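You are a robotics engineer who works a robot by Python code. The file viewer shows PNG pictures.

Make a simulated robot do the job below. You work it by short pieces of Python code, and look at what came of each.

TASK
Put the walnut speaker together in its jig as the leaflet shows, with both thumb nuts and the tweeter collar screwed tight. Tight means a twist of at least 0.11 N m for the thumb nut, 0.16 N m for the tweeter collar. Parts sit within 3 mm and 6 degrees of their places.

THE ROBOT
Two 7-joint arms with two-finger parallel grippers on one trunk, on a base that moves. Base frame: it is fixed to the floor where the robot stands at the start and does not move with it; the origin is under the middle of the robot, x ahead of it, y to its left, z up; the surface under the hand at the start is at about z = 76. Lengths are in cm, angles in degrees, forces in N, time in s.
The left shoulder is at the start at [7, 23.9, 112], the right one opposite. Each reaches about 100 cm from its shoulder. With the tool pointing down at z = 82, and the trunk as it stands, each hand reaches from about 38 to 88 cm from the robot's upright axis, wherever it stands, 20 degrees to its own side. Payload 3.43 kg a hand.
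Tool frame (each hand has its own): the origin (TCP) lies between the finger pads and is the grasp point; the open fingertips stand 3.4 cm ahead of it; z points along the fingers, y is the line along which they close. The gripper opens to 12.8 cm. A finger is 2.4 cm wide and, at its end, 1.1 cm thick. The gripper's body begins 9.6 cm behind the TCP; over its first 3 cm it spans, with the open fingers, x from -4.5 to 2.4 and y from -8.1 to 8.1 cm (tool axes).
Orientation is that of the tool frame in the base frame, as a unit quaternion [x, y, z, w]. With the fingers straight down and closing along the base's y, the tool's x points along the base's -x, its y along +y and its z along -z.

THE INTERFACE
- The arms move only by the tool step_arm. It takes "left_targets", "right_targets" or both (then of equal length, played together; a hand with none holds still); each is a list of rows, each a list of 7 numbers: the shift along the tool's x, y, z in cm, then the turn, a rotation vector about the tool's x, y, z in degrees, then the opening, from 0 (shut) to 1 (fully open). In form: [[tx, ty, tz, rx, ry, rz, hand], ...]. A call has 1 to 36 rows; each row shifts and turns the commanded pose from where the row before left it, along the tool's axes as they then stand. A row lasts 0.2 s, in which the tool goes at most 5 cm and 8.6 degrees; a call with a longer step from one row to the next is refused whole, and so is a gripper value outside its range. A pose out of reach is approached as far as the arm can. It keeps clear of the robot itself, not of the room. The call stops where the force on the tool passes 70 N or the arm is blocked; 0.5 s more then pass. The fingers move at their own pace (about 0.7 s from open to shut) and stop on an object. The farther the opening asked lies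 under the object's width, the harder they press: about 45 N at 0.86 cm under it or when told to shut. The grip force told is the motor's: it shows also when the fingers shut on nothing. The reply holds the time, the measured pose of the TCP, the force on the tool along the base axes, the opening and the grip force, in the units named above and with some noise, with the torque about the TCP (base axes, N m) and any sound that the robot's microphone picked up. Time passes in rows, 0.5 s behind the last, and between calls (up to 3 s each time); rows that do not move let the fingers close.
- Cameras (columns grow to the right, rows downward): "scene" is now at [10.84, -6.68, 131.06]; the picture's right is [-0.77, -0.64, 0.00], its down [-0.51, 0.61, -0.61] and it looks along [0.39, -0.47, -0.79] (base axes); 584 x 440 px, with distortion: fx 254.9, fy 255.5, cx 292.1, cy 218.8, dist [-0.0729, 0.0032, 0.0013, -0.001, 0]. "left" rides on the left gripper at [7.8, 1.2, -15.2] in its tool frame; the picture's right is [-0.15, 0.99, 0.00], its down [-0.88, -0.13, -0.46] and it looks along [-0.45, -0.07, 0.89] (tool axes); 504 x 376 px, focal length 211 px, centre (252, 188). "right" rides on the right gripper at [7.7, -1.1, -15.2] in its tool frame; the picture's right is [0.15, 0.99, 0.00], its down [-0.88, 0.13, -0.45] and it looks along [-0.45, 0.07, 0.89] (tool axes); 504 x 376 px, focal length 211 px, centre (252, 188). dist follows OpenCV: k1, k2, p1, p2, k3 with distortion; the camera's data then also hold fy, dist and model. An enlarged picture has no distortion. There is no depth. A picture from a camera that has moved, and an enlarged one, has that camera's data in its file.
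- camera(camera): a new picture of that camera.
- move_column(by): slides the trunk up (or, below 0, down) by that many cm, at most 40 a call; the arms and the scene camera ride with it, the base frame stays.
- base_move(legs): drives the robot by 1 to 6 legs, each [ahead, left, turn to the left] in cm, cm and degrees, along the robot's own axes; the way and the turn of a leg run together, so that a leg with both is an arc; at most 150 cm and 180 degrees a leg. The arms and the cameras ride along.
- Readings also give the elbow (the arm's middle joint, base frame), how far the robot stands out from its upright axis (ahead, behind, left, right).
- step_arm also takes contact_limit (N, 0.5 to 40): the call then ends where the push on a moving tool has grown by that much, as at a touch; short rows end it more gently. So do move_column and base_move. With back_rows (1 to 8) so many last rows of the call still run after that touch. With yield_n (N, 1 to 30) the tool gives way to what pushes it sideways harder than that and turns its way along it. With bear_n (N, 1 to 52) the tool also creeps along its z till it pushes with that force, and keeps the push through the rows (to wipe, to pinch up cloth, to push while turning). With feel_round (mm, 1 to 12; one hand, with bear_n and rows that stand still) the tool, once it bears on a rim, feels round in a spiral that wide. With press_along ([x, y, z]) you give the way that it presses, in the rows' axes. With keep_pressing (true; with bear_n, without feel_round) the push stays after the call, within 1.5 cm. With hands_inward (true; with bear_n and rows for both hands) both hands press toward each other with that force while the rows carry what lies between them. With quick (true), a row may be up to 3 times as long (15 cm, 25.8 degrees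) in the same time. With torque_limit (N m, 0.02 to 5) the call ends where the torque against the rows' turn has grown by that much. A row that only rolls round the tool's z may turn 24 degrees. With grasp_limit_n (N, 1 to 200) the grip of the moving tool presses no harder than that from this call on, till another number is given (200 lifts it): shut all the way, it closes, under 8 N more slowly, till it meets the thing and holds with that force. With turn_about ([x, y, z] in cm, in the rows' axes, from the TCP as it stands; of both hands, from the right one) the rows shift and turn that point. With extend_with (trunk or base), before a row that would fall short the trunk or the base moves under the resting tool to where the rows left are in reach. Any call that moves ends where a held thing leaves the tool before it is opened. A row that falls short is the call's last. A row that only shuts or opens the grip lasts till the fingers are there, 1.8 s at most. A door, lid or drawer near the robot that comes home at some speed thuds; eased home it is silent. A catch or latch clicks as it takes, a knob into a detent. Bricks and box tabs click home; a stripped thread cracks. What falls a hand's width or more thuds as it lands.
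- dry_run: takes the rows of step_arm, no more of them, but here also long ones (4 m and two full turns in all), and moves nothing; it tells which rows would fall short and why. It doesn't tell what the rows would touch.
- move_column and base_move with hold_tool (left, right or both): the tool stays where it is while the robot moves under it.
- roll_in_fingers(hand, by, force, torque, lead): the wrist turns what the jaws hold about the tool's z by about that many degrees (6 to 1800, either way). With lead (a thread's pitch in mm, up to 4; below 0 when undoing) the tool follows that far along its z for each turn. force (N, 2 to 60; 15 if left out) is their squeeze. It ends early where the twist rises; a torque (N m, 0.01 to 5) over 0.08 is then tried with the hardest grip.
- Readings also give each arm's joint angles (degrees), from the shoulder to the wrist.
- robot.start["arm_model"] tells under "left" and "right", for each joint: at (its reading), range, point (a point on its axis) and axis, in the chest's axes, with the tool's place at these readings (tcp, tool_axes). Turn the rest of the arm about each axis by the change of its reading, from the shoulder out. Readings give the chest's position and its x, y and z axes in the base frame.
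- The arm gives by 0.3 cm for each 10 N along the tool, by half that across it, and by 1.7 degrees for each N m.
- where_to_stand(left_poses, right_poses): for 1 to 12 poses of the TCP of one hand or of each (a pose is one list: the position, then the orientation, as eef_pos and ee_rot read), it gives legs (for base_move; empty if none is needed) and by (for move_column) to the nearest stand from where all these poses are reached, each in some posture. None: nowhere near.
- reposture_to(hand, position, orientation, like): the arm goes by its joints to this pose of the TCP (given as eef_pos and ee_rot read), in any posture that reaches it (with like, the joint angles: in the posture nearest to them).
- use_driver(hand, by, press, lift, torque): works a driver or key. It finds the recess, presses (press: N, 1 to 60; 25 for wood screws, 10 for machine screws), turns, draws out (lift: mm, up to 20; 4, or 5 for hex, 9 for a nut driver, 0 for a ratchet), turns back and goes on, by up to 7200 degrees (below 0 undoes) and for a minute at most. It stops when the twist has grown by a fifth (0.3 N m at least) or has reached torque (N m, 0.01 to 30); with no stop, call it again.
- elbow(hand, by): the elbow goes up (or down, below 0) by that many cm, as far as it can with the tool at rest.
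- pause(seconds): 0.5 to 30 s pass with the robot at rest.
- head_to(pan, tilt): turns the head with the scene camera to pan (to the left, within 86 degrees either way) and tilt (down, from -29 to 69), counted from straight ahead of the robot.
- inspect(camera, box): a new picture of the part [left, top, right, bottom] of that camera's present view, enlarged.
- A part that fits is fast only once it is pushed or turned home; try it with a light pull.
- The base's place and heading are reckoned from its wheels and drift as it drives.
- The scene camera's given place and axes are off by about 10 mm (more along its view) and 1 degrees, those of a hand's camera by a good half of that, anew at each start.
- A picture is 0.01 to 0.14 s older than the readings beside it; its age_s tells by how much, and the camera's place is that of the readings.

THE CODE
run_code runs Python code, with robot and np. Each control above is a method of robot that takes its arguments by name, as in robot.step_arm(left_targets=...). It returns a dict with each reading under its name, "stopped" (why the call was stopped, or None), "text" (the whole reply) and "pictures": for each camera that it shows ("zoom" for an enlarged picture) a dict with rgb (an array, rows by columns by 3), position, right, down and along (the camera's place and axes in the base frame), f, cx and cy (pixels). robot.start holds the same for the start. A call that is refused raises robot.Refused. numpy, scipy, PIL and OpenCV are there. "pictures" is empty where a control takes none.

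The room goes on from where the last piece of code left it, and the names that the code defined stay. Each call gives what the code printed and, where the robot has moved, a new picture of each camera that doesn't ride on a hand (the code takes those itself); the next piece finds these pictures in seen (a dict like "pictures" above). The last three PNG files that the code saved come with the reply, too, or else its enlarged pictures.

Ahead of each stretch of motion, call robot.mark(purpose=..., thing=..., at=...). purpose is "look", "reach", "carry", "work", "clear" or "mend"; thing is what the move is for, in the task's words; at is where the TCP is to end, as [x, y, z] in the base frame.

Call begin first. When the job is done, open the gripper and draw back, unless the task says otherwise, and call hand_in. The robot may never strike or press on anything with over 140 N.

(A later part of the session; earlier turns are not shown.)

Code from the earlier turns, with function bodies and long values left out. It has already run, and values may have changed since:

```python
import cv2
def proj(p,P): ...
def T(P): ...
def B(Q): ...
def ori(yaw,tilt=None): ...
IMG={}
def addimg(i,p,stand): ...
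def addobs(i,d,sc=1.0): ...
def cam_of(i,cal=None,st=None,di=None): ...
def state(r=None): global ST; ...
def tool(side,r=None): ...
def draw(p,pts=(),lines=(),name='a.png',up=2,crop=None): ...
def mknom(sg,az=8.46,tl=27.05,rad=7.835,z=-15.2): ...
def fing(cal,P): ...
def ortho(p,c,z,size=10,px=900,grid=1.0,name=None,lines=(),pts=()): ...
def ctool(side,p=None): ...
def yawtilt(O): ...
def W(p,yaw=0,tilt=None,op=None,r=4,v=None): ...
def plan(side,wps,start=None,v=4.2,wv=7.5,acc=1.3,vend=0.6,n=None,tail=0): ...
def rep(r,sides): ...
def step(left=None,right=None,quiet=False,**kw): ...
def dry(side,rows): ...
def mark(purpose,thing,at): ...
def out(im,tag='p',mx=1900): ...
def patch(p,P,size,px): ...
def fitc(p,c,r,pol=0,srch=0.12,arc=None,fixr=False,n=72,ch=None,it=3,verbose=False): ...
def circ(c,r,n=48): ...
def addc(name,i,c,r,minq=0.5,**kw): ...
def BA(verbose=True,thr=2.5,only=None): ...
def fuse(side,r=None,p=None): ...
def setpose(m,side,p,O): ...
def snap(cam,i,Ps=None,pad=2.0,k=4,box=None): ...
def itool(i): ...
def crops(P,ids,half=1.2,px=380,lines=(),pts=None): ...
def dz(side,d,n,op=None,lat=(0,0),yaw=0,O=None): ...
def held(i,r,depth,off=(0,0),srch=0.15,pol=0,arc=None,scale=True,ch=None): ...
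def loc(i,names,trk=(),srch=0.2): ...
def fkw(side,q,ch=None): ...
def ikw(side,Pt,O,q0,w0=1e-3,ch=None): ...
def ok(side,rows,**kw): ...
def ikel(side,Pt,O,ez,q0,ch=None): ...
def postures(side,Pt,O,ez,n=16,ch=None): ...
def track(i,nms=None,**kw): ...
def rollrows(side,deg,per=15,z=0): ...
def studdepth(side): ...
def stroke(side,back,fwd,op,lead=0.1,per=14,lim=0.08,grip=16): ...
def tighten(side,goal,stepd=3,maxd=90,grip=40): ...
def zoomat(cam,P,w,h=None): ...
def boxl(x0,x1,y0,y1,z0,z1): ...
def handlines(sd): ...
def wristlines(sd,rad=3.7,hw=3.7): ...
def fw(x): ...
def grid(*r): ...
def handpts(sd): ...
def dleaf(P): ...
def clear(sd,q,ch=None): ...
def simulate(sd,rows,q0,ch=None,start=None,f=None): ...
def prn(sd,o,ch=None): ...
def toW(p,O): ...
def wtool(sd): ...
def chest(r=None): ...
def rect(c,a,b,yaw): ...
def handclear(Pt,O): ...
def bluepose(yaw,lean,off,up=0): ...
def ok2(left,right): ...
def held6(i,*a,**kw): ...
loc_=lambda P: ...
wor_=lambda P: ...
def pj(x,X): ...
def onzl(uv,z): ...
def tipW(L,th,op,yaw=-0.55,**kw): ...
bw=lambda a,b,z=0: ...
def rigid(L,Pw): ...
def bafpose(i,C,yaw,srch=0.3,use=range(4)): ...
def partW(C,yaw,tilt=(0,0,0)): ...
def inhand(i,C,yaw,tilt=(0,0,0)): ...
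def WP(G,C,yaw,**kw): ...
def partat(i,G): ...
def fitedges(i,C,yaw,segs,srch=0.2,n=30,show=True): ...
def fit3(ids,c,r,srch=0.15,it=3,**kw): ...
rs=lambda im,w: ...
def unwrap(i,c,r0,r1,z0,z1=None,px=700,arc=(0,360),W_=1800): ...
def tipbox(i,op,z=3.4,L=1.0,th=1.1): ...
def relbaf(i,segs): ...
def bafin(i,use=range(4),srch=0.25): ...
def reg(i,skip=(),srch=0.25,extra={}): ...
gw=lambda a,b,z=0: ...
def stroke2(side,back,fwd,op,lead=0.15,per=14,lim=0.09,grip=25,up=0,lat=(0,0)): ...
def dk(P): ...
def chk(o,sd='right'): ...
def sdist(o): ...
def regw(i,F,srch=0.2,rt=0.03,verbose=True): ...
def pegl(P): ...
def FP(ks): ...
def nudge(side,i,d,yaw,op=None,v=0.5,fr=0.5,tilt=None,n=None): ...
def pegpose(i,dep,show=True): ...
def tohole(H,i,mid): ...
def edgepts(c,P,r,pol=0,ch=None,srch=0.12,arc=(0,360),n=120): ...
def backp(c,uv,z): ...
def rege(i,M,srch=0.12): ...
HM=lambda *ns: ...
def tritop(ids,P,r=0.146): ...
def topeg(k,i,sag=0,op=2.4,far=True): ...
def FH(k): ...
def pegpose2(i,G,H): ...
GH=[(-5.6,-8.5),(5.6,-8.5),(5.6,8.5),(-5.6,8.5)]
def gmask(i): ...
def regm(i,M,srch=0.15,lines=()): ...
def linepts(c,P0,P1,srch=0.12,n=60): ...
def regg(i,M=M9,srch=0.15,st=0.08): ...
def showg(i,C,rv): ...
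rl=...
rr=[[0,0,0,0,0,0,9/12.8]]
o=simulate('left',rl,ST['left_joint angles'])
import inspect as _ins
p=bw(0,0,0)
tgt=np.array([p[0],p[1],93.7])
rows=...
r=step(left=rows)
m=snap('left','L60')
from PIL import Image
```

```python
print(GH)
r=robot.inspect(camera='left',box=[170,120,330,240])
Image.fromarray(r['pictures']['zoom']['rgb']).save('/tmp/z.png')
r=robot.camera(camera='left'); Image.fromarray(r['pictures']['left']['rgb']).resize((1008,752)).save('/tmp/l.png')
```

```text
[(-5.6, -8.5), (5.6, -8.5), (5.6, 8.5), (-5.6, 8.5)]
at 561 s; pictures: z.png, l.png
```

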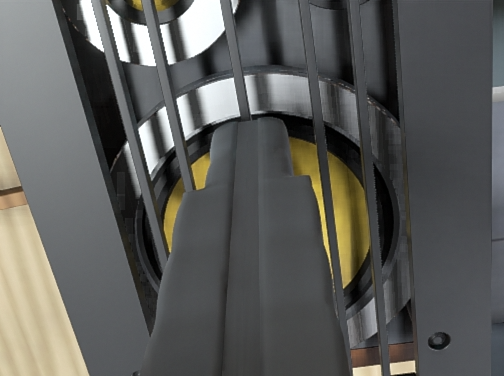

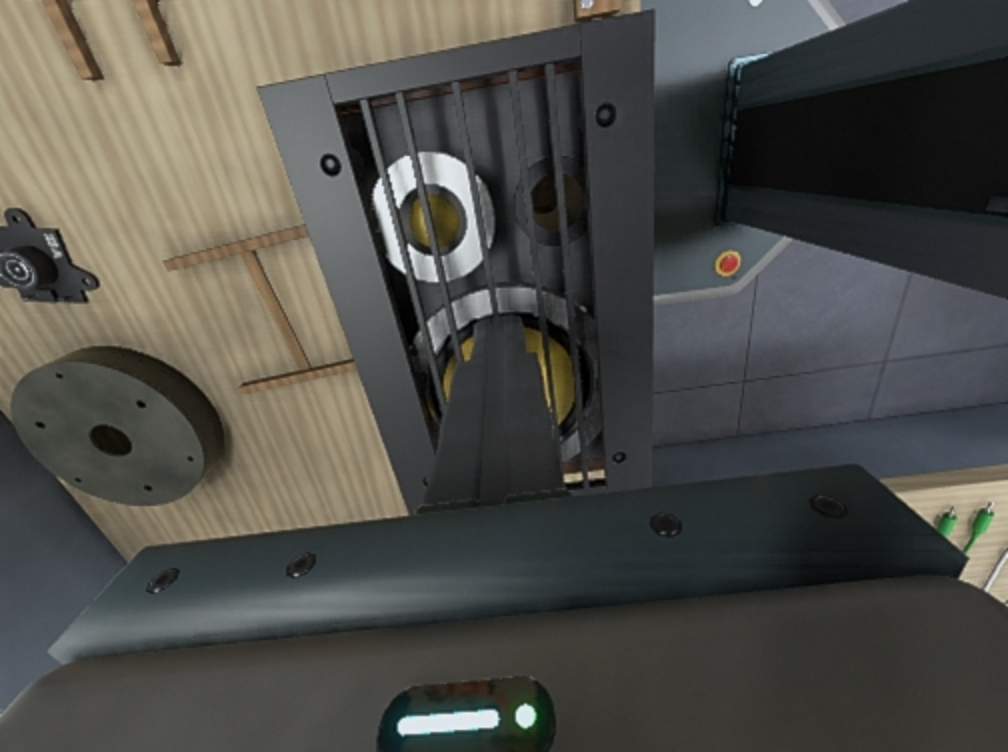

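```python
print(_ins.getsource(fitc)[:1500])
F={f'h{k}':(bw(*GH[k],2.52),0.41,{}) for k in (0,1,3)}
try:
    regw('L60',F,verbose=2,rt=0.06)
except Exception as e: print('err',e)
```

```text
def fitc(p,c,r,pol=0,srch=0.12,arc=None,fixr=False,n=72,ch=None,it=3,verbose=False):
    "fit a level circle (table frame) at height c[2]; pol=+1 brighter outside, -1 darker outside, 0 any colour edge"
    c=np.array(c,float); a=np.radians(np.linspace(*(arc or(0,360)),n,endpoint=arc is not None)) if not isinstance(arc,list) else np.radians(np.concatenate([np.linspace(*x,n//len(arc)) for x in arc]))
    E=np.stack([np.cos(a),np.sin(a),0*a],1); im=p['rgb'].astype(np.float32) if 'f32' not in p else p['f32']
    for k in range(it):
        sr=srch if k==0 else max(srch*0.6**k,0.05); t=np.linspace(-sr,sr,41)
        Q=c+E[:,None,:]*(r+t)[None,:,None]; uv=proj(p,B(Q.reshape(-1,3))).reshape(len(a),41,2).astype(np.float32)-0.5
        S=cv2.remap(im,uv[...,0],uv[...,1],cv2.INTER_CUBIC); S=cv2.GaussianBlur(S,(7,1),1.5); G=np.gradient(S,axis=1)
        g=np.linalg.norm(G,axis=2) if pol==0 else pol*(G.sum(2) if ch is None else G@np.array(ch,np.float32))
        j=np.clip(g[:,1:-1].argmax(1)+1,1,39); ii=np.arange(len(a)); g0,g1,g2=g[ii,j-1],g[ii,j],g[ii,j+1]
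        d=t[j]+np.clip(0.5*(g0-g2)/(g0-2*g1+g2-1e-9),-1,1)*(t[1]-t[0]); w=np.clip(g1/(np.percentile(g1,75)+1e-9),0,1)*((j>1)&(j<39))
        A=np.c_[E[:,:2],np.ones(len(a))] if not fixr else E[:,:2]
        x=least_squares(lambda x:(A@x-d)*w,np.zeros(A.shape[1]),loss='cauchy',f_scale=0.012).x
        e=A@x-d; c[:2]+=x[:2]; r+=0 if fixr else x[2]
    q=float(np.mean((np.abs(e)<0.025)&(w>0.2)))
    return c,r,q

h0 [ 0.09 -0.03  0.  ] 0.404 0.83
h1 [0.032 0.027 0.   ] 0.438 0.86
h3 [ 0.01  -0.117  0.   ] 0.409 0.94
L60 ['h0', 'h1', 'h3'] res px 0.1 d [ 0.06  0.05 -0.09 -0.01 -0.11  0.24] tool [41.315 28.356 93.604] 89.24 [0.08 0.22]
at 561 s; pictures: none, as the robot has not moved
```

```python
rows=dz('left',0.5,3,op=0)+dz('left',0.6,9,op=0)
ok('left',rows)
r=step(left=rows,contact_limit=7)
print(r['text'])
print(T(wtool('left')[0]))
```

```text
t 563.9 stopped: stopped in row 10 (left hand): the force on the tool changed by as much as was asked; the commanded pose now lies on the row's line, as far along as the tool got ["left joints allow a turn about the tool's z of: [230.0, -160.0]", "stopped in row 10 (left hand): the force on the tool changed by as much as was asked; the commanded pose now lies on the row's line, as far along as the tool got"] chest z 135.72
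  left [41.66 28.36 92.98] yaw 89.27 tilt [0.09 0.14] eef [41.57 28.38 92.95] F [0.1 0.2 0.2] M [0.02 0.03 0.04] op 0.0 g 34.2 q [61, 21, -97, 131, -122, 95, 21] elb [ 52.  61. 116.]
clock: 563.9
left_eef_pos: [45.92, -20.62, 92.95]
left_ee_rot: [-0.265, 0.964, 0.002, 0.0]
left_force: [0.2, 0.0, 0.2]
left_torque: [0.03, 0.0, 0.04]
left_opening: 0.0
left_grasp_force: 34.2
left_joint angles: [61.3, 20.9, -97.4, 131.0, -121.7, 94.6, 21.4]
left_elbow: [78.61, -12.34, 115.82]
right_eef_pos: [23.58, -40.86, 95.94]
right_ee_rot: [-0.271, 0.962, 0.001, 0.003]
right_force: [-0.8, -0.8, 0.0]
right_torque: [0.0, -0.03, 0.02]
right_opening: 8.98
right_grasp_force: 0.1
right_joint angles: [75.7, 56.2, -104.5, 134.2, 65.2, -76.8, -9.7]
right_elbow: [-8.22, -49.82, 128.59]
left joints allow a turn about the tool's z of: [230.0, -160.0]
trunk travel left (down, up): [-83.8, 10.2]
robot x, y, heading: [25.81, 6.83, -60.2]
stands out: [51.8, 29.9, 43.3, 65.4]
chest position: [25.96, 6.5, 135.72]
chest axes: [[0.4991, -0.8665, -0.0035], [0.8665, 0.4991, 0.001], [0.0009, -0.0036, 1.0]]
head pan, tilt: [5.0, 55.0]
stopped in row 10 (left hand): the force on the tool changed by as much as was asked; the commanded pose now lies on the row's line, as far along as the tool got
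[41.2908617  28.41975469 92.96433209]
at 564 s; pictures: scene
```

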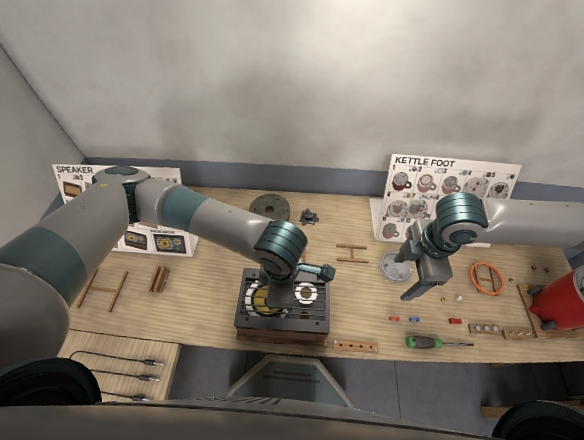

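```python
m=snap('left','L61')
F={f'h{k}':(bw(*GH[k],2.52),0.41,{}) for k in (0,1,3)}
regw('L61',F,verbose=2,rt=0.06)
print([k for k in IMG if k.startswith('L5') or k.startswith('L6') or k.startswith('S2')])
c=cam_of('L61'); tiles=[]
for k in (0,1,2,3):
    uv=proj(c,B(bw(*GH[k],2.5)))[0]/4
    print(k,uv)
    box=[int(uv[0]-14),int(uv[1]-11),int(uv[0]+14),int(uv[1]+11)]
    z=robot.inspect(camera='left',box=box)['pictures']['zoom']['rgb']
    tiles.append(np.array(Image.fromarray((255*(z/255.)**0.6).astype(np.uint8)).resize((500,392))))
Image.fromarray(np.vstack([np.hstack(tiles[:2]),np.hstack(tiles[2:])])).save('/tmp/pegs.png')
```

```text
h0 [-0.018  0.009  0.   ] 0.406 0.83
h1 [-0.01   0.054  0.   ] 0.441 0.89
h3 [-0.078  0.015  0.   ] 0.409 0.96
L61 ['h0', 'h1', 'h3'] res px 0.1 d [-0.02 -0.03 -0.   -0.03 -0.09  0.18] tool [41.336 28.387 92.956] 89.22 [0.1  0.18]
['L5', 'L6', 'S2', 'L50', 'L51', 'S20', 'L52', 'L53', 'L54', 'L55', 'L56', 'L57', 'L58', 'S21', 'L59', 'L60', 'L61']
0 [305.22919754  56.40932032]
1 [162.65813032  82.28093277]
2 [213.9835095  244.57465084]
3 [311.32748941 232.12893594]
at 564 s; pictures: pegs.png
```

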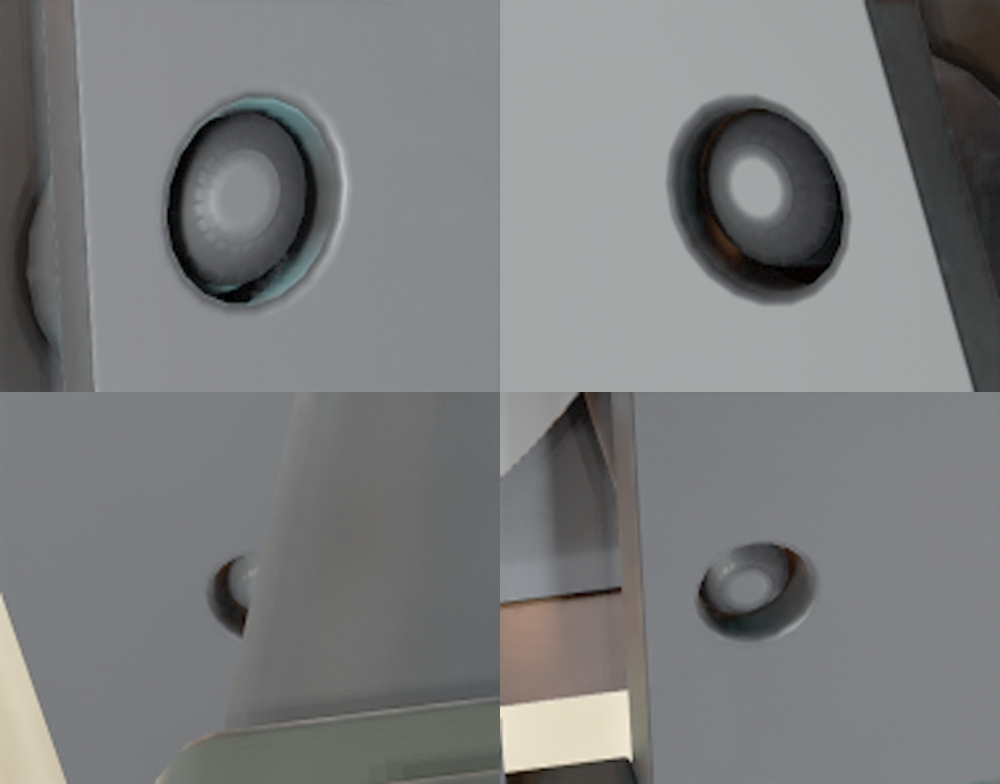

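```python
rowsI=[]
for i in ['L56','L57','L58','L60','L61']:
    c=cam_of(i); print(i,T(itool(i)[0]).round(2), IMG[i].keys() if i=='L56' else '')
    t=[]
    for k in (0,1,3,2):
        P=bw(*GH[k],2.52)
        im=ortho(c,P,P[2],size=1.8,px=240,grid=0)
        im=(255*(im/255.)**0.55).astype(np.uint8); cv2.putText(im,f'{i} h{k}',(4,16),0,0.5,(255,255,0),1); t.append(im)
    rowsI.append(np.hstack(t))
Image.fromarray(np.vstack(rowsI)).save('/tmp/cmp.png')
```

```text
L56 [41.51 28.58 93.1 ] dict_keys(['rgb', 'f', 'cx', 'cy', 'cam', 'position', 'right', 'down', 'along', 'spread', 'stand', 'op'])
L57 [41.34 28.41 93.1 ] 
L58 [41.41 28.47 92.19] 
L60 [41.31 28.36 93.6 ] 
L61 [41.34 28.39 92.96]
at 564 s; pictures: cmp.png
```

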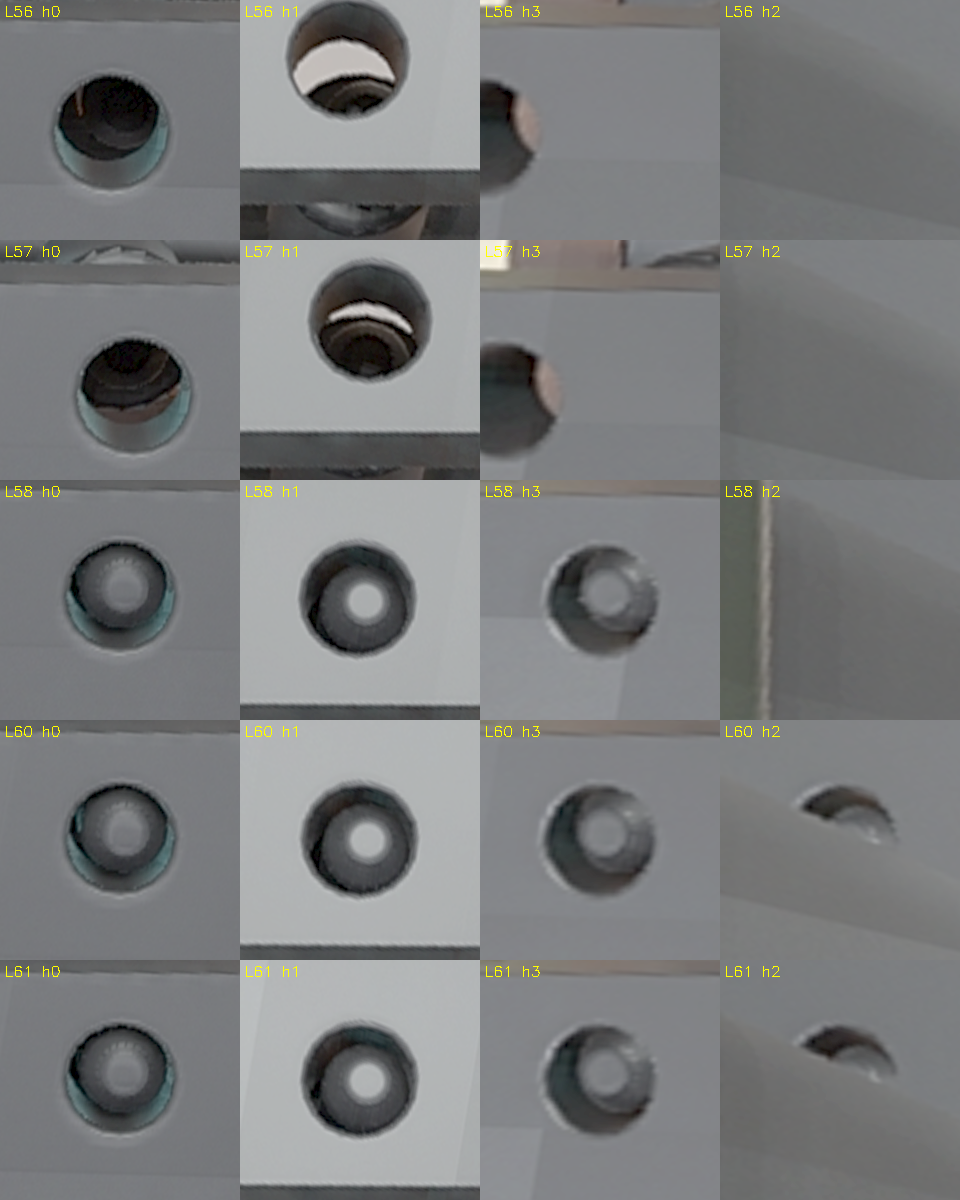

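```python
rows=dz('left',0.46,6,op=0)+[[0,0,0,0,0,0,0]]*3
ok('left',rows)
r=step(left=rows,contact_limit=16)
print([l for l in r['text'].split('\n') if 'heard' in l or 'force' in l])
print(T(wtool('left')[0]))
```

```text
t 565.9 stopped: None ["left joints allow a turn about the tool's z of: [230.0, -160.0]", 'heard: snap'] chest z 135.78
  left [41.7  28.33 92.9 ] yaw 89.29 tilt [-0.07  0.03] eef [41.55 28.44 92.92] F [-0.  -1.  13.3] M [0.03 0.01 0.01] op 0.0 g 34.7 q [61, 21, -97, 131, -122, 94, 21] elb [ 51.  61. 116.]
['left_force: [-0.9, -0.5, 13.3]', 'left_mean force: [-1.32, -0.42, 12.38]', 'left_grasp_force: 34.7', 'right_force: [-0.6, -0.6, 0.4]', 'right_mean force: [-0.08, 0.24, -0.1]', 'right_grasp_force: 0.1', 'heard: snap']
[41.30183487 28.43543383 92.90995922]
at 566 s; pictures: scene
```

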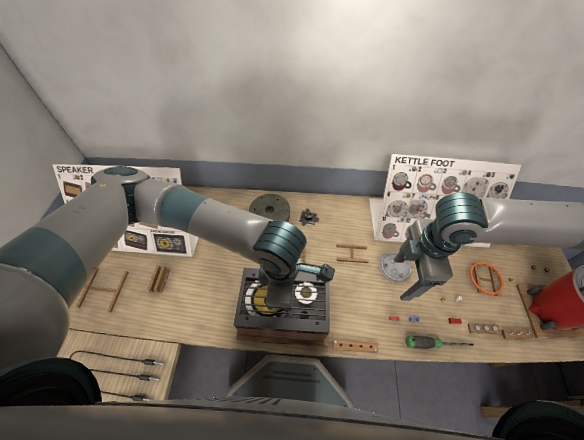

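```python
p=T(wtool('left')[0])
mark('clear','grille',[p[0],p[1],94.2])
rows=dz('left',-0.5,5,op=0)+dz('left',-0.4,2,op=0)+dz('left',-0.9,2,op=0)
ok('left',rows)
r=step(left=rows)
print([l for l in r['text'].split('\n') if 'heard' in l or 'left_force' in l])
m=snap('left','L62')
regw('L62',F,verbose=2,rt=0.06)
```

```text
t 568.2 stopped: None ["left joints allow a turn about the tool's z of: [230.0, -160.0]", 'heard: pop'] chest z 135.79
  left [41.69 28.28 94.3 ] yaw 89.22 tilt [0.03 0.21] eef [41.65 28.69 94.34] F [0.1 0.7 0.6] M [0.   0.   0.03] op 0.0 g 34.7 q [62, 21, -96, 132, -120, 96, 22] elb [ 52.  61. 116.]
['left_force: [0.6, 0.3, 0.6]', 'heard: pop']
h0 [0.069 0.046 0.   ] 0.407 0.85
h1 [0.087 0.086 0.   ] 0.44 0.88
h3 [0.022 0.068 0.   ] 0.409 0.93
L62 ['h0', 'h1', 'h3'] res px 0.2 d [ 0.06 -0.08 -0.01 -0.01 -0.06  0.16] tool [41.293 28.467 94.293] 89.23 [0.06 0.23]
at 568 s; pictures: scene, 4743_zoom.png, 4744_zoom.png, 4745_zoom.png
```

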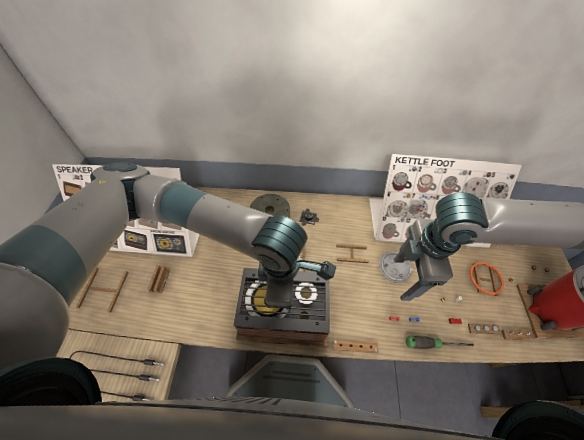

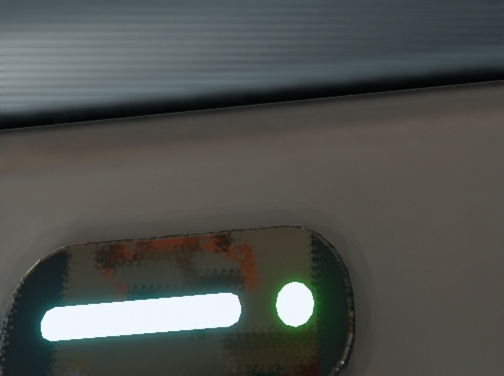

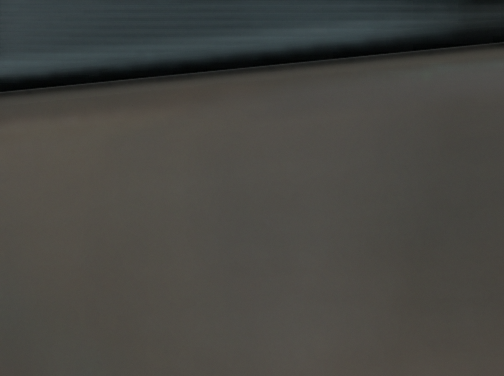

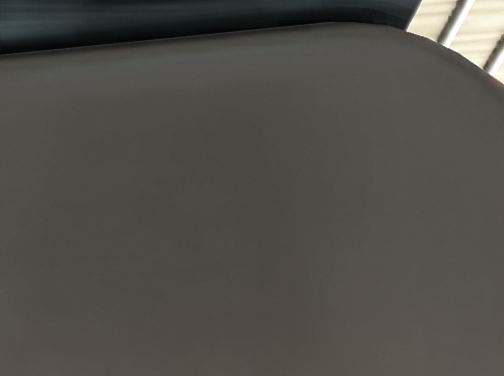

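```python
print({k:(v['cam'],v['rgb'].shape) for k,v in IMG.items() if k.startswith('S')})
import glob,os
fs_=sorted(glob.glob('/tmp/*.png'),key=os.path.getmtime); print(fs_[:40], len(fs_))
print(os.getcwd()); print(len(glob.glob('*.png')))
for k in ['MS0','MS1','ML0','ML1']:
    print(k,globals()[k]['rgb'].shape)
```

```text
{'S0': ('scene', (1111, 1879, 3)), 'S1': ('scene', (1224, 2607, 3)), 'S2': ('scene', (831, 1141, 3)), 'S3': ('scene', (845, 1348, 3)), 'S4': ('scene', (952, 1277, 3)), 'S5': ('scene', (1004, 2023, 3)), 'S6': ('scene', (956, 1931, 3)), 'S7': ('scene', (789, 1001, 3)), 'S8': ('scene', (559, 746, 3)), 'S9': ('scene', (684, 832, 3)), 'S10': ('scene', (684, 832, 3)), 'S11': ('scene', (684, 832, 3)), 'S12': ('scene', (684, 832, 3)), 'S13': ('scene', (684, 832, 3)), 'S14': ('scene', (684, 832, 3)), 'S15': ('scene', (684, 832, 3)), 'S16': ('scene', (684, 832, 3)), 'S17': ('scene', (496, 678, 3)), 'S18': ('scene', (484, 638, 3)), 'S19': ('scene', (453, 598, 3)), 'S20': ('scene', (455, 600, 3)), 'S21': ('scene', (455, 600, 3))}
['/tmp/l60.png', '/tmp/z.png', '/tmp/l.png', '/tmp/pegs.png', '/tmp/cmp.png'] 5
/workdir/runs/start0
255
MS0 (1111, 1879, 3)
MS1 (1224, 2607, 3)
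ML0 (1160, 1519, 3)
ML1 (880, 2016, 3)
at 568 s; pictures: none, as the robot has not moved
```

```python
Image.fromarray(IMG['S1']['rgb']).save('/tmp/s1.png')
print(sorted(glob.glob('*.png'),key=os.path.getmtime)[:255])
```

```text
['c.png', 'a.png', 'b.png', 'p0001.png', 'p0002.png', 'p0003.png', 'p0004.png', 'p0005.png', 'p0006.png', 'p0007.png', 'p0008.png', 'p0009.png', 'p0010.png', 'p0011.png', 'p0012.png', 'p0013.png', 'p0014.png', 'p0015.png', 'p0016.png', 'p0017.png', 'p0018.png', 'p0019.png', 'p0020.png', 'p0021.png', 'p0022.png', 'p0023.png', 'p0024.png', 'p0025.png', 'p0026.png', 'p0027.png', 'p0028.png', 'p0029.png', 'p0030.png', 'p0031.png', 'p0032.png', 'p0033.png', 'p0034.png', 'p0035.png', 'p0036.png', 'p0037.png', 'p0038.png', 'p0039.png', 'p0040.png', 'p0041.png', 'p0042.png', 'p0043.png', 'p0044.png', 'p0045.png', 'p0046.png', 'p0047.png', 'p0048.png', 'p0049.png', 'p0050.png', 'p0051.png', 'p0052.png', 'p0053.png', 'p0054.png', 'p0055.png', 'p0056.png', 'p0057.png', 'p0058.png', 'p0059.png', 'p0060.png', 'p0061.png', 'p0062.png', 'p0063.png', 'p0064.png', 'p0065.png', 'p0066.png', 'p0067.png', 'p0068.png', 'p0069.png', 'p0070.png', 'p0071.png', 'p0072.png', 'p0073.png', 'p0074.png', 'p0075.png', 'p0076.png', 'p0077.png', 'p0078.png', 'p0079.png', 'p0080.png', 'p0081.png', 'p0082.png', 'p0083.png', 'p0084.png', 'p0085.png', 'p0086.png', 'p0087.png', 'p0088.png', 'p0089.png', 'p0090.png', 'p0091.png', 'p0092.png', 'p0093.png', 'p0094.png', 'p0095.png', 'p0096.png', 'p0097.png', 'p0098.png', 'p0099.png', 'p0100.png', 'p0101.png', 'p0102.png', 'p0103.png', 'p0104.png', 'p0105.png', 'p0106.png', 'p0107.png', 'p0108.png', 'p0109.png', 'p0110.png', 'p0111.png', 'p0112.png', 'p0113.png', 'p0114.png', 'p0115.png', 'p0116.png', 'p0117.png', 'p0118.png', 'p0119.png',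 'p0120.png', 'p0121.png', 'p0122.png', 'p0123.png', 'p0124.png', 'p0125.png', 'p0126.png', 'p0127.png', 'p0128.png', 'p0129.png', 'p0130.png', 'p0131.png', 'p0132.png', 'p0133.png', 'p0134.png', 'p0135.png', 'p0136.png', 'p0137.png', 'p0138.png', 'p0139.png', 'p0140.png', 'p0141.png', 'p0142.png', 'p0143.png', 'p0144.png', 'p0145.png', 'p0146.png', 'p0147.png', 'p0148.png', 'p0149.png', 'p0150.png', 'p0151.png', 'p0152.png', 'p0153.png', 'p0154.png', 'p0155.png', 'p0156.png', 'p0157.png', 'p0158.png', 'p0159.png', 'p0160.png', 'p0161.png', 'p0162.png', 'p0163.png', 'p0164.png', 'p0165.png', 'p0166.png', 'p0167.png', 'p0168.png', 'p0169.png', 'p0170.png', 'p0171.png', 'p0172.png', 'p0173.png', 'p0174.png', 'p0175.png', 'p0176.png', 'p0177.png', 'p0178.png', 'p0179.png', 'p0180.png', 'p0181.png', 'p0182.png', 'p0183.png', 'p0184.png', 'p0185.png', 'p0186.png', 'p0187.png', 'p0188.png', 'p0189.png', 'p0190.png', 'p0191.png', 'p0192.png', 'p0193.png', 'p0194.png', 'p0195.png', 'p0196.png', 'p0197.png', 'p0198.png', 'p0199.png', 'p0200.png', 'p0201.png', 'p0202.png', 'p0203.png', 'p0204.png', 'p0205.png', 'p0206.png', 'p0207.png', 'p0208.png', 'p0209.png', 'p0210.png', 'p0211.png', 'p0212.png', 'p0213.png', 'p0214.png', 'p0215.png', 'p0216.png', 'p0217.png', 'p0218.png', 'p0219.png', 'p0220.png', 'p0221.png', 'p0222.png', 'p0223.png', 'p0224.png', 'p0225.png', 'p0226.png', 'p0227.png', 'p0228.png', 'p0229.png', 'p0230.png', 'p0231.png', 'p0232.png', 'p0233.png', 'p0234.png', 'p0235.png', 'p0236.png', 'p0237.png', 'p0238.png', 'p0239.png', 'p0240.png', 'p0241.png', 'p0242.png', 'p0243.png', 'p0244.png', 'p0245.png', 'p0246.png', 'p0247.png', 'p0248.png', 'p0249.png', 'p0250.png', 'p0251.png', 'p0252.png']
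at 568 s; pictures: none, as the robot has not moved
```

View /tmp/s1.png

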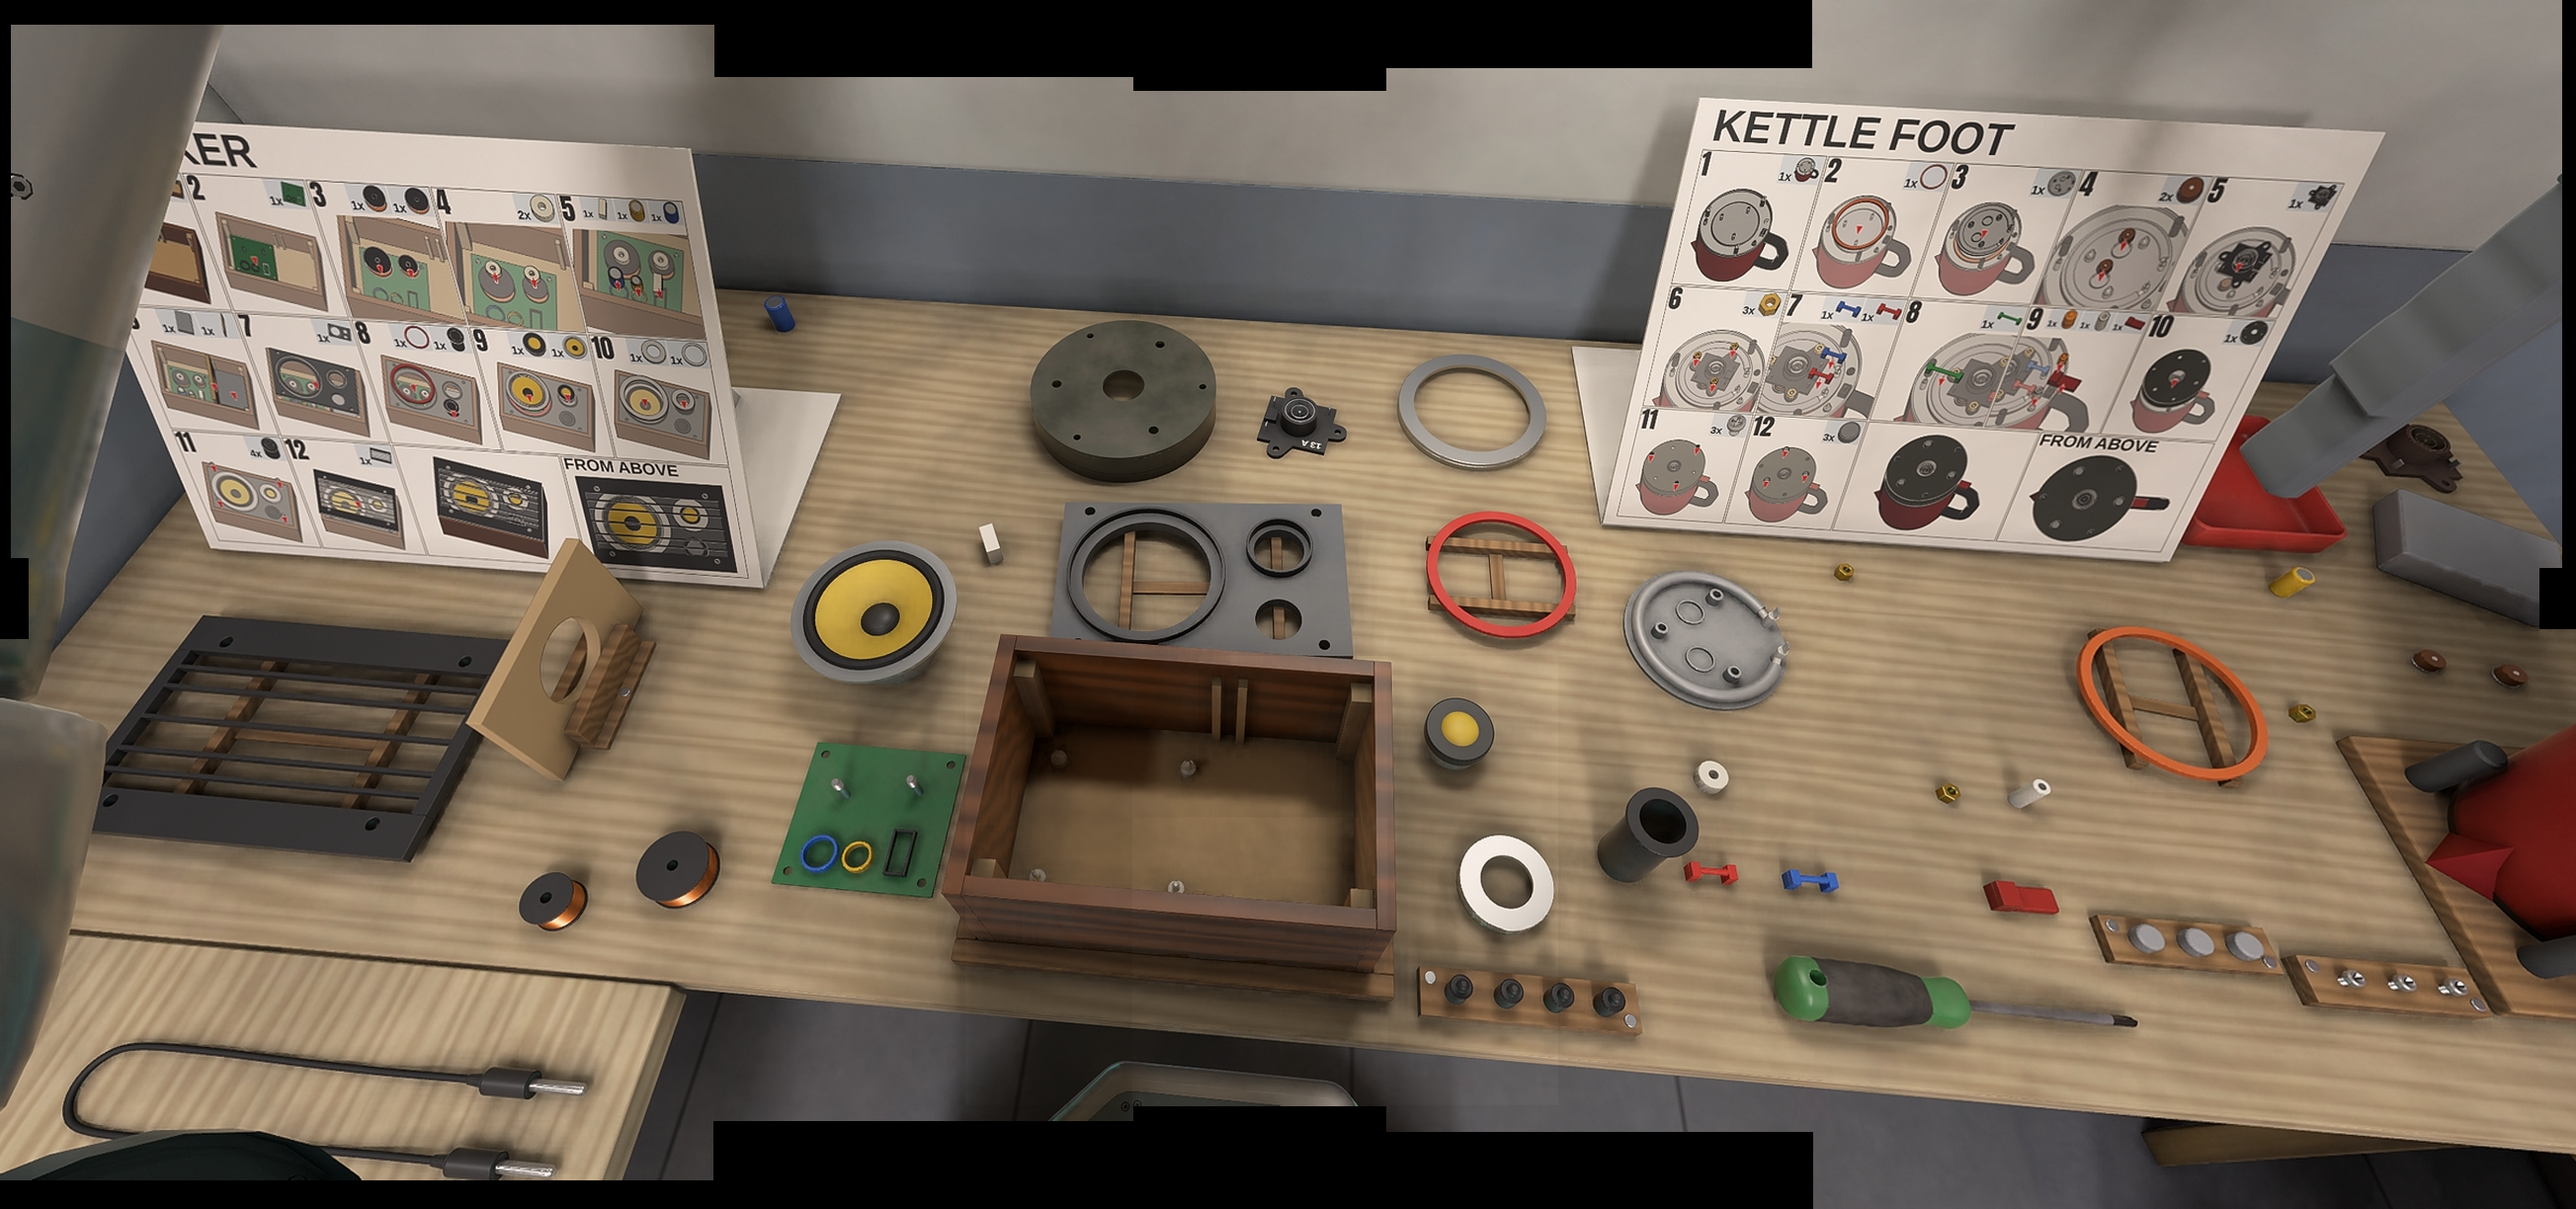

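```python
def heard(r): return [l for l in r['text'].split('\n') if 'heard' in l]
def Fz(r): return r['left_mean force'][2] if 'left_mean force' in r else r['left_force'][2]
p=bw(0,0,0)
mark('mend','grille',[p[0]-0.45,p[1],92.9])
Z=[[0,0,0,0,0,0,0]]
rows=dz('left',1.0,3,op=0,lat=(-0.3,0))+dz('left',0.56,5,op=0)+Z*2
ok('left',rows)
r=step(left=rows,contact_limit=14); print(heard(r),Fz(r))
dep=1.56; LOG=[]
while not heard(r) and not r['stopped'] and Fz(r)<14.5 and dep<2.0:
    r=step(left=dz('left',0.028,1,op=0)+Z*2,quiet=True); dep+=0.028
    LOG.append((r['clock'],round(dep,3),Fz(r),r['left_force'][2],T(wtool('left')[0]).round(3).tolist(),heard(r))); print(LOG[-1])
```

```text
t 570.4 stopped: None ["left joints allow a turn about the tool's z of: [230.0, -160.0]", 'heard: snap'] chest z 135.8
  left [41.34 28.41 92.72] yaw 89.25 tilt [0.08 0.11] eef [41.17 28.43 92.89] F [0.1 1.  3.5] M [-0.02 -0.03  0.02] op 0.0 g 34.2 q [61, 21, -98, 132, -122, 95, 22] elb [ 51.  61. 116.]
['heard: snap'] 3.48
at 570 s; pictures: scene
```

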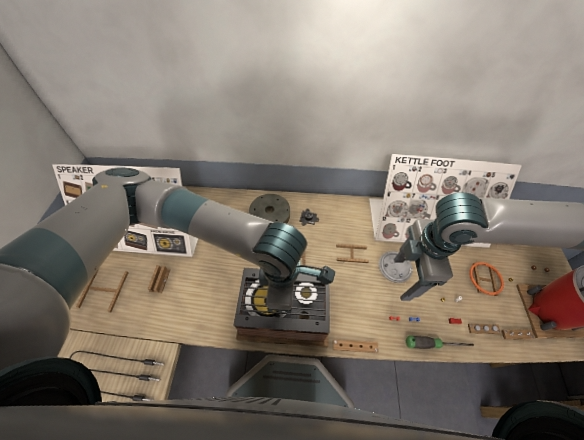

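```python
print(r['text'])
m=snap('left','L63'); print(T(wtool('left')[0]))
regw('L63',F,verbose=2,rt=0.06)
def cmpholes(ids):
    rowsI=[]
    for i in ids:
        c=cam_of(i); t=[]
        for k in (0,1,3,2):
            P=bw(*GH[k],2.52)
            im=ortho(c,P,P[2],size=1.8,px=240,grid=0)
            im=(255*(im/255.)**0.55).astype(np.uint8); cv2.putText(im,f'{i} h{k}',(4,16),0,0.5,(255,255,0),1); t.append(im)
        rowsI.append(np.hstack(t))
    return np.vstack(rowsI)
Image.fromarray(cmpholes(['L58','L61','L62','L63'])).save('/tmp/cmp.png')
z=robot.inspect(camera='left',box=[220,135,284,183])['pictures']['zoom']['rgb']; Image.fromarray(z).resize((1008,752)).save('/tmp/z.png')
```

```text
clock: 570.4
left_eef_pos: [45.75, -20.25, 92.89]
left_ee_rot: [-0.265, 0.964, 0.001, 0.001]
left_force: [0.9, 0.4, 3.5]
left_mean force: [0.7, -0.2, 3.48]
left_torque: [-0.03, 0.0, 0.02]
left_opening: 0.0
left_grasp_force: 34.2
left_joint angles: [60.9, 20.8, -97.5, 131.5, -122.2, 95.0, 21.8]
left_elbow: [78.7, -12.11, 115.53]
right_eef_pos: [23.56, -40.86, 95.94]
right_ee_rot: [-0.271, 0.962, 0.001, 0.003]
right_force: [0.2, 0.0, -0.3]
right_mean force: [-0.06, 0.0, -0.36]
right_torque: [0.01, 0.01, -0.04]
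right_opening: 8.98
right_grasp_force: 0.0
right_joint angles: [75.6, 56.2, -104.5, 134.1, 65.2, -76.8, -9.7]
right_elbow: [-8.22, -49.82, 128.59]
left joints allow a turn about the tool's z of: [230.0, -160.0]
trunk travel left (down, up): [-83.8, 10.2]
robot x, y, heading: [25.81, 6.83, -60.2]
stands out: [51.6, 29.9, 43.3, 65.4]
chest position: [25.96, 6.71, 135.8]
chest axes: [[0.4991, -0.8665, -0.0032], [0.8665, 0.4991, 0.001], [0.0007, -0.0033, 1.0]]
head pan, tilt: [5.0, 55.0]
heard: snap
[40.92732782 28.46795569 92.80448838]
h0 [0.047 0.046 0.   ] 0.403 0.93
h1 [-0.028  0.083  0.   ] 0.437 0.88
h3 [-0.008 -0.067  0.   ] 0.407 0.93
L63 ['h0', 'h1', 'h3'] res px 0.1 d [ 0.01  0.01 -0.14  0.   -0.08  0.16] tool [40.934 28.411 92.928] 89.24 [0.11 0.1 ]
at 570 s; pictures: cmp.png, z.png
```

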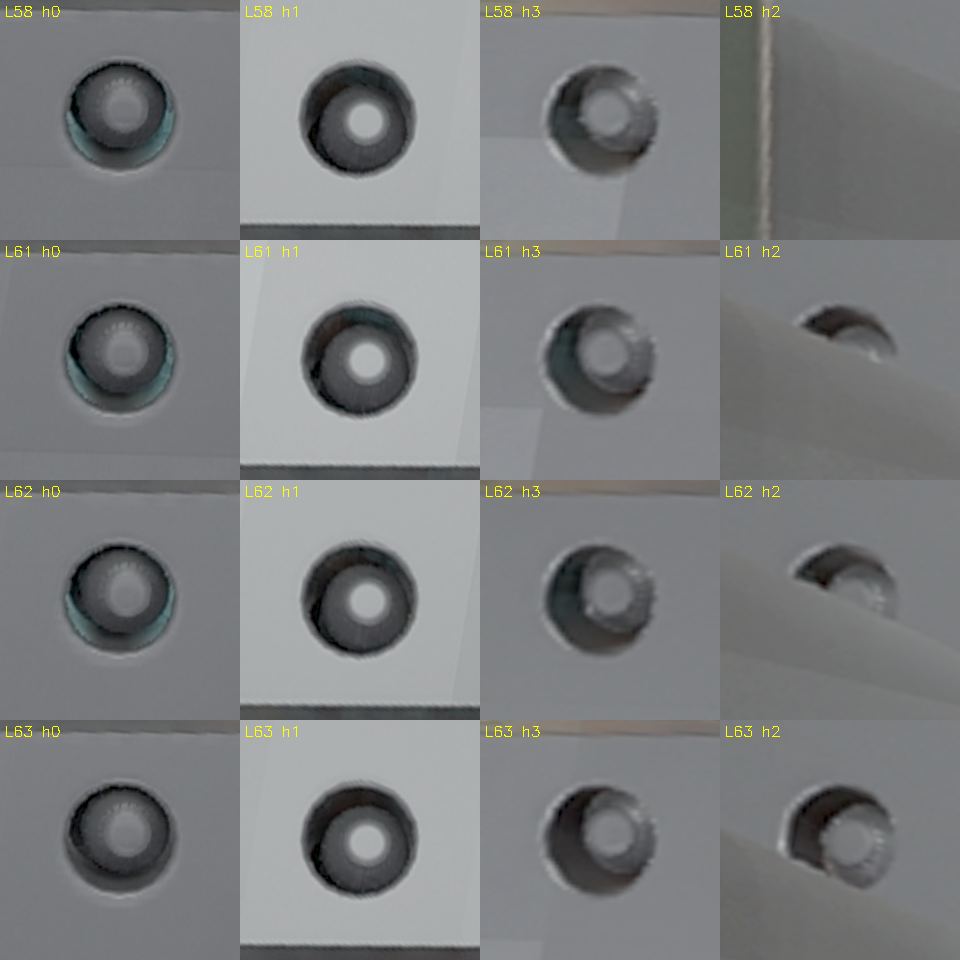

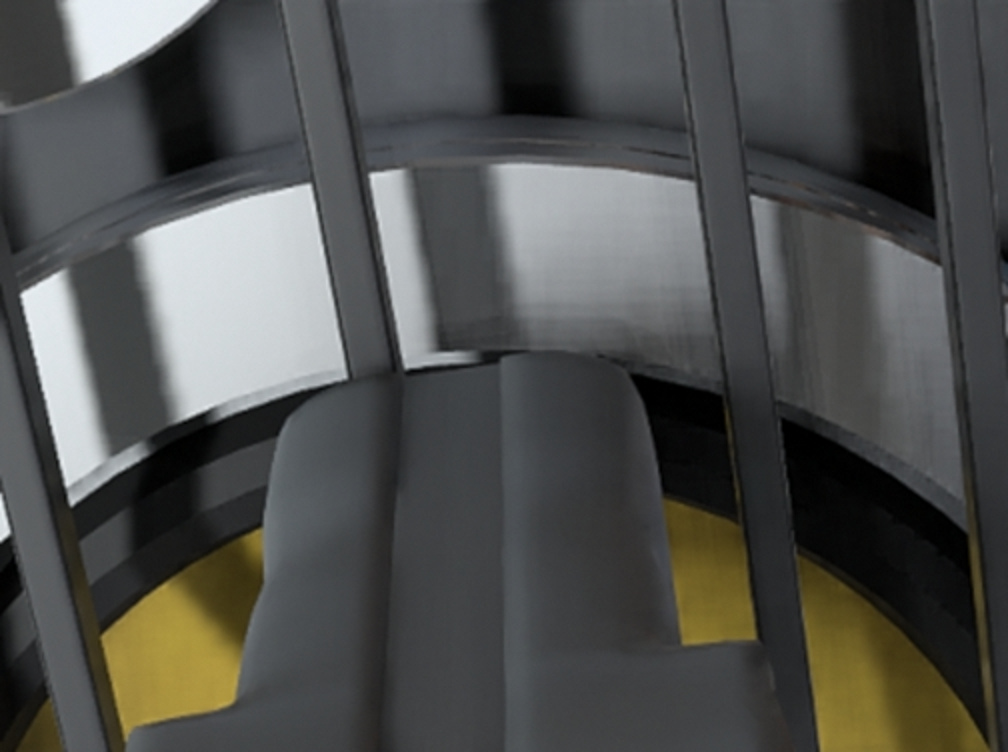

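```python
p=T(wtool('left')[0])
mark('clear','grille',[p[0],p[1],93.4])
rows=dz('left',-0.2,4,op=0)+dz('left',-0.3,3,op=0)+Z*2
r=step(left=rows); print(heard(r),Fz(r),T(wtool('left')[0]))
```

```text
t 572.3 stopped: None ["left joints allow a turn about the tool's z of: [230.0, -160.0]", 'heard: pop'] chest z 135.79
  left [41.31 28.42 93.12] yaw 89.29 tilt [0.09 0.1 ] eef [41.31 28.47 93.1 ] F [0.8 0.2 0.7] M [ 0.05 -0.02 -0.02] op 0.0 g 34.5 q [61, 21, -97, 132, -122, 95, 22] elb [ 51.  61. 116.]
['heard: pop'] -0.14 [40.98533544 28.49102411 93.10990848]
at 572 s; pictures: scene
```

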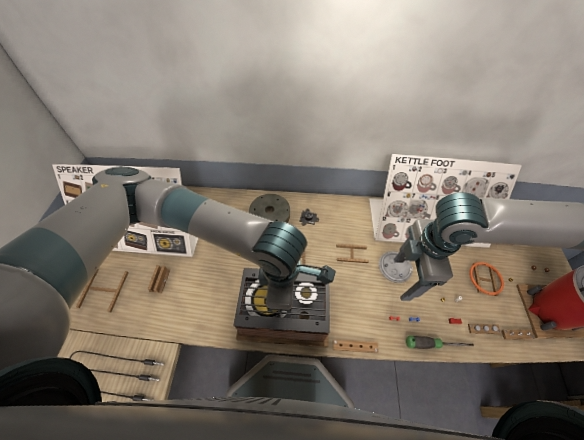

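```python
ids=[k for k in IMG if (k[0]=='R' and k[1:].isdigit() and int(k[1:])>=84) or (k[0]=='L' and k[1:].isdigit() and int(k[1:])>=46)]
for i in ids:
    try: print(i,IMG[i]['rgb'].shape,T(itool(i)[0]).round(2),round(yawtilt(itool(i)[1])[0],1),IMG[i].get('op'))
    except Exception as e: print(i,e)
```

```text
L46 (1504, 2016, 3) [41.42 32.52 91.17] 89.8 10.59
L47 (1504, 2016, 3) [41.41 32.6  91.03] 89.8 10.59
L48 (1504, 2016, 3) [41.44 32.51 91.03] 89.8 10.59
L49 (1504, 2016, 3) [41.35 32.47 91.07] 89.8 11.3
L50 (1504, 2016, 3) [41.48 32.47 91.14] 89.8 9.42
L51 (1504, 2016, 3) [43.65 86.9  83.48] 89.2 1.09
R84 (1504, 2016, 3) [46.97 36.81 93.38] 89.9 0.02
R85 (1504, 2016, 3) [47.09 36.84 93.19] 89.9 0.02
R86 (1504, 2016, 3) [47.03 36.94 92.86] 90.0 0.02
R87 (1504, 2016, 3) [33.03  6.78 83.23] 89.9 2.35
R88 (1504, 2016, 3) [33.07  6.64 81.66] 89.9 1.95
R89 (1504, 2016, 3) [33.05  6.59 81.66] 89.9 1.18
R90 (1504, 2016, 3) [46.94 19.96 92.95] 140.1 1.17
R91 (1504, 2016, 3) [46.95 19.83 92.63] 140.1 1.17
R92 (1504, 2016, 3) [47.03 19.78 91.48] 140.1 1.17
R93 (1504, 2016, 3) [47.05 19.78 91.36] 140.1 1.17
R94 (1504, 2016, 3) [47.16 19.83 91.2 ] 140.1 2.14
R95 (1504, 2016, 3) [33.39  3.75 83.45] 90.9 2.31
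R96 (1504, 2016, 3) [33.12  3.96 81.72] 90.0 2.01
R97 (1504, 2016, 3) [33.06  3.89 81.42] 90.1 1.15
R98 (1504, 2016, 3) [35.66 20.1  92.68] 89.8 1.15
R99 (1504, 2016, 3) [35.79 20.06 92.38] 89.6 1.15
R100 (1504, 2016, 3) [35.75 19.98 91.14] 89.7 1.15
L52 (1504, 2016, 3) [43.68 86.86 83.5 ] 89.2 1.09
R101 (1504, 2016, 3) [35.75 19.93 91.1 ] 89.8 2.14
L53 (1504, 2016, 3) [43.73 86.82 80.49] 89.2 1.09
L54 (1504, 2016, 3) [43.67 86.87 80.46] 89.1 0.23
L55 (1504, 2016, 3) [41.3  28.44 93.71] 89.3 0.23
L56 (1504, 2016, 3) [41.51 28.58 93.1 ] 89.7 0.23
L57 (1504, 2016, 3) [41.34 28.41 93.1 ] 89.7 0.23
L58 (1504, 2016, 3) [41.41 28.47 92.19] 89.6 0.23
R102 (1504, 2016, 3) [47.   -1.16 95.97] 90.1 8.98
L59 (1504, 2016, 3) [47.04 55.97 99.16] 90.0 9.0
L60 (1504, 2016, 3) [41.31 28.36 93.6 ] 89.2 0.0
L61 (1504, 2016, 3) [41.34 28.39 92.96] 89.2 0.0
L62 (1504, 2016, 3) [41.29 28.47 94.29] 89.2 0.0
L63 (1504, 2016, 3) [40.93 28.41 92.93] 89.2 0.0
at 572 s; pictures: none, as the robot has not moved
```

```python
def circ(P,r,n=40):
    a=np.linspace(0,2*np.pi,n); return np.array(P)+r*np.stack([np.cos(a),np.sin(a),0*a],1)
rowsI=[]
for k in range(4):
    P=bw(*GH[k],1.2)
    L=[circ(bw(*GH[k],1.7),0.6),circ(bw(*GH[k],0),0.6),circ(bw(*GH[k],2.4),0.15)]
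    try: rowsI.append(crops(P,['R95','R98','R101','R102','S20'],half=2.0,px=370,lines=L,pts=[]))
    except Exception as e:
        row=[]
        for i in ['R95','R98','R101','R102','S20']:
            try: row.append(crops(P,[i],half=2.0,px=370,lines=L,pts=[]))
            except Exception: row.append(np.zeros((370,370,3),np.uint8))
        rowsI.append(np.hstack(row))
out(np.vstack(rowsI)); out(IMG['R101']['rgb']); out(IMG['S20']['rgb'])
```

```text
at 572 s; pictures: p0253.png, p0254.png, p0255.png
```

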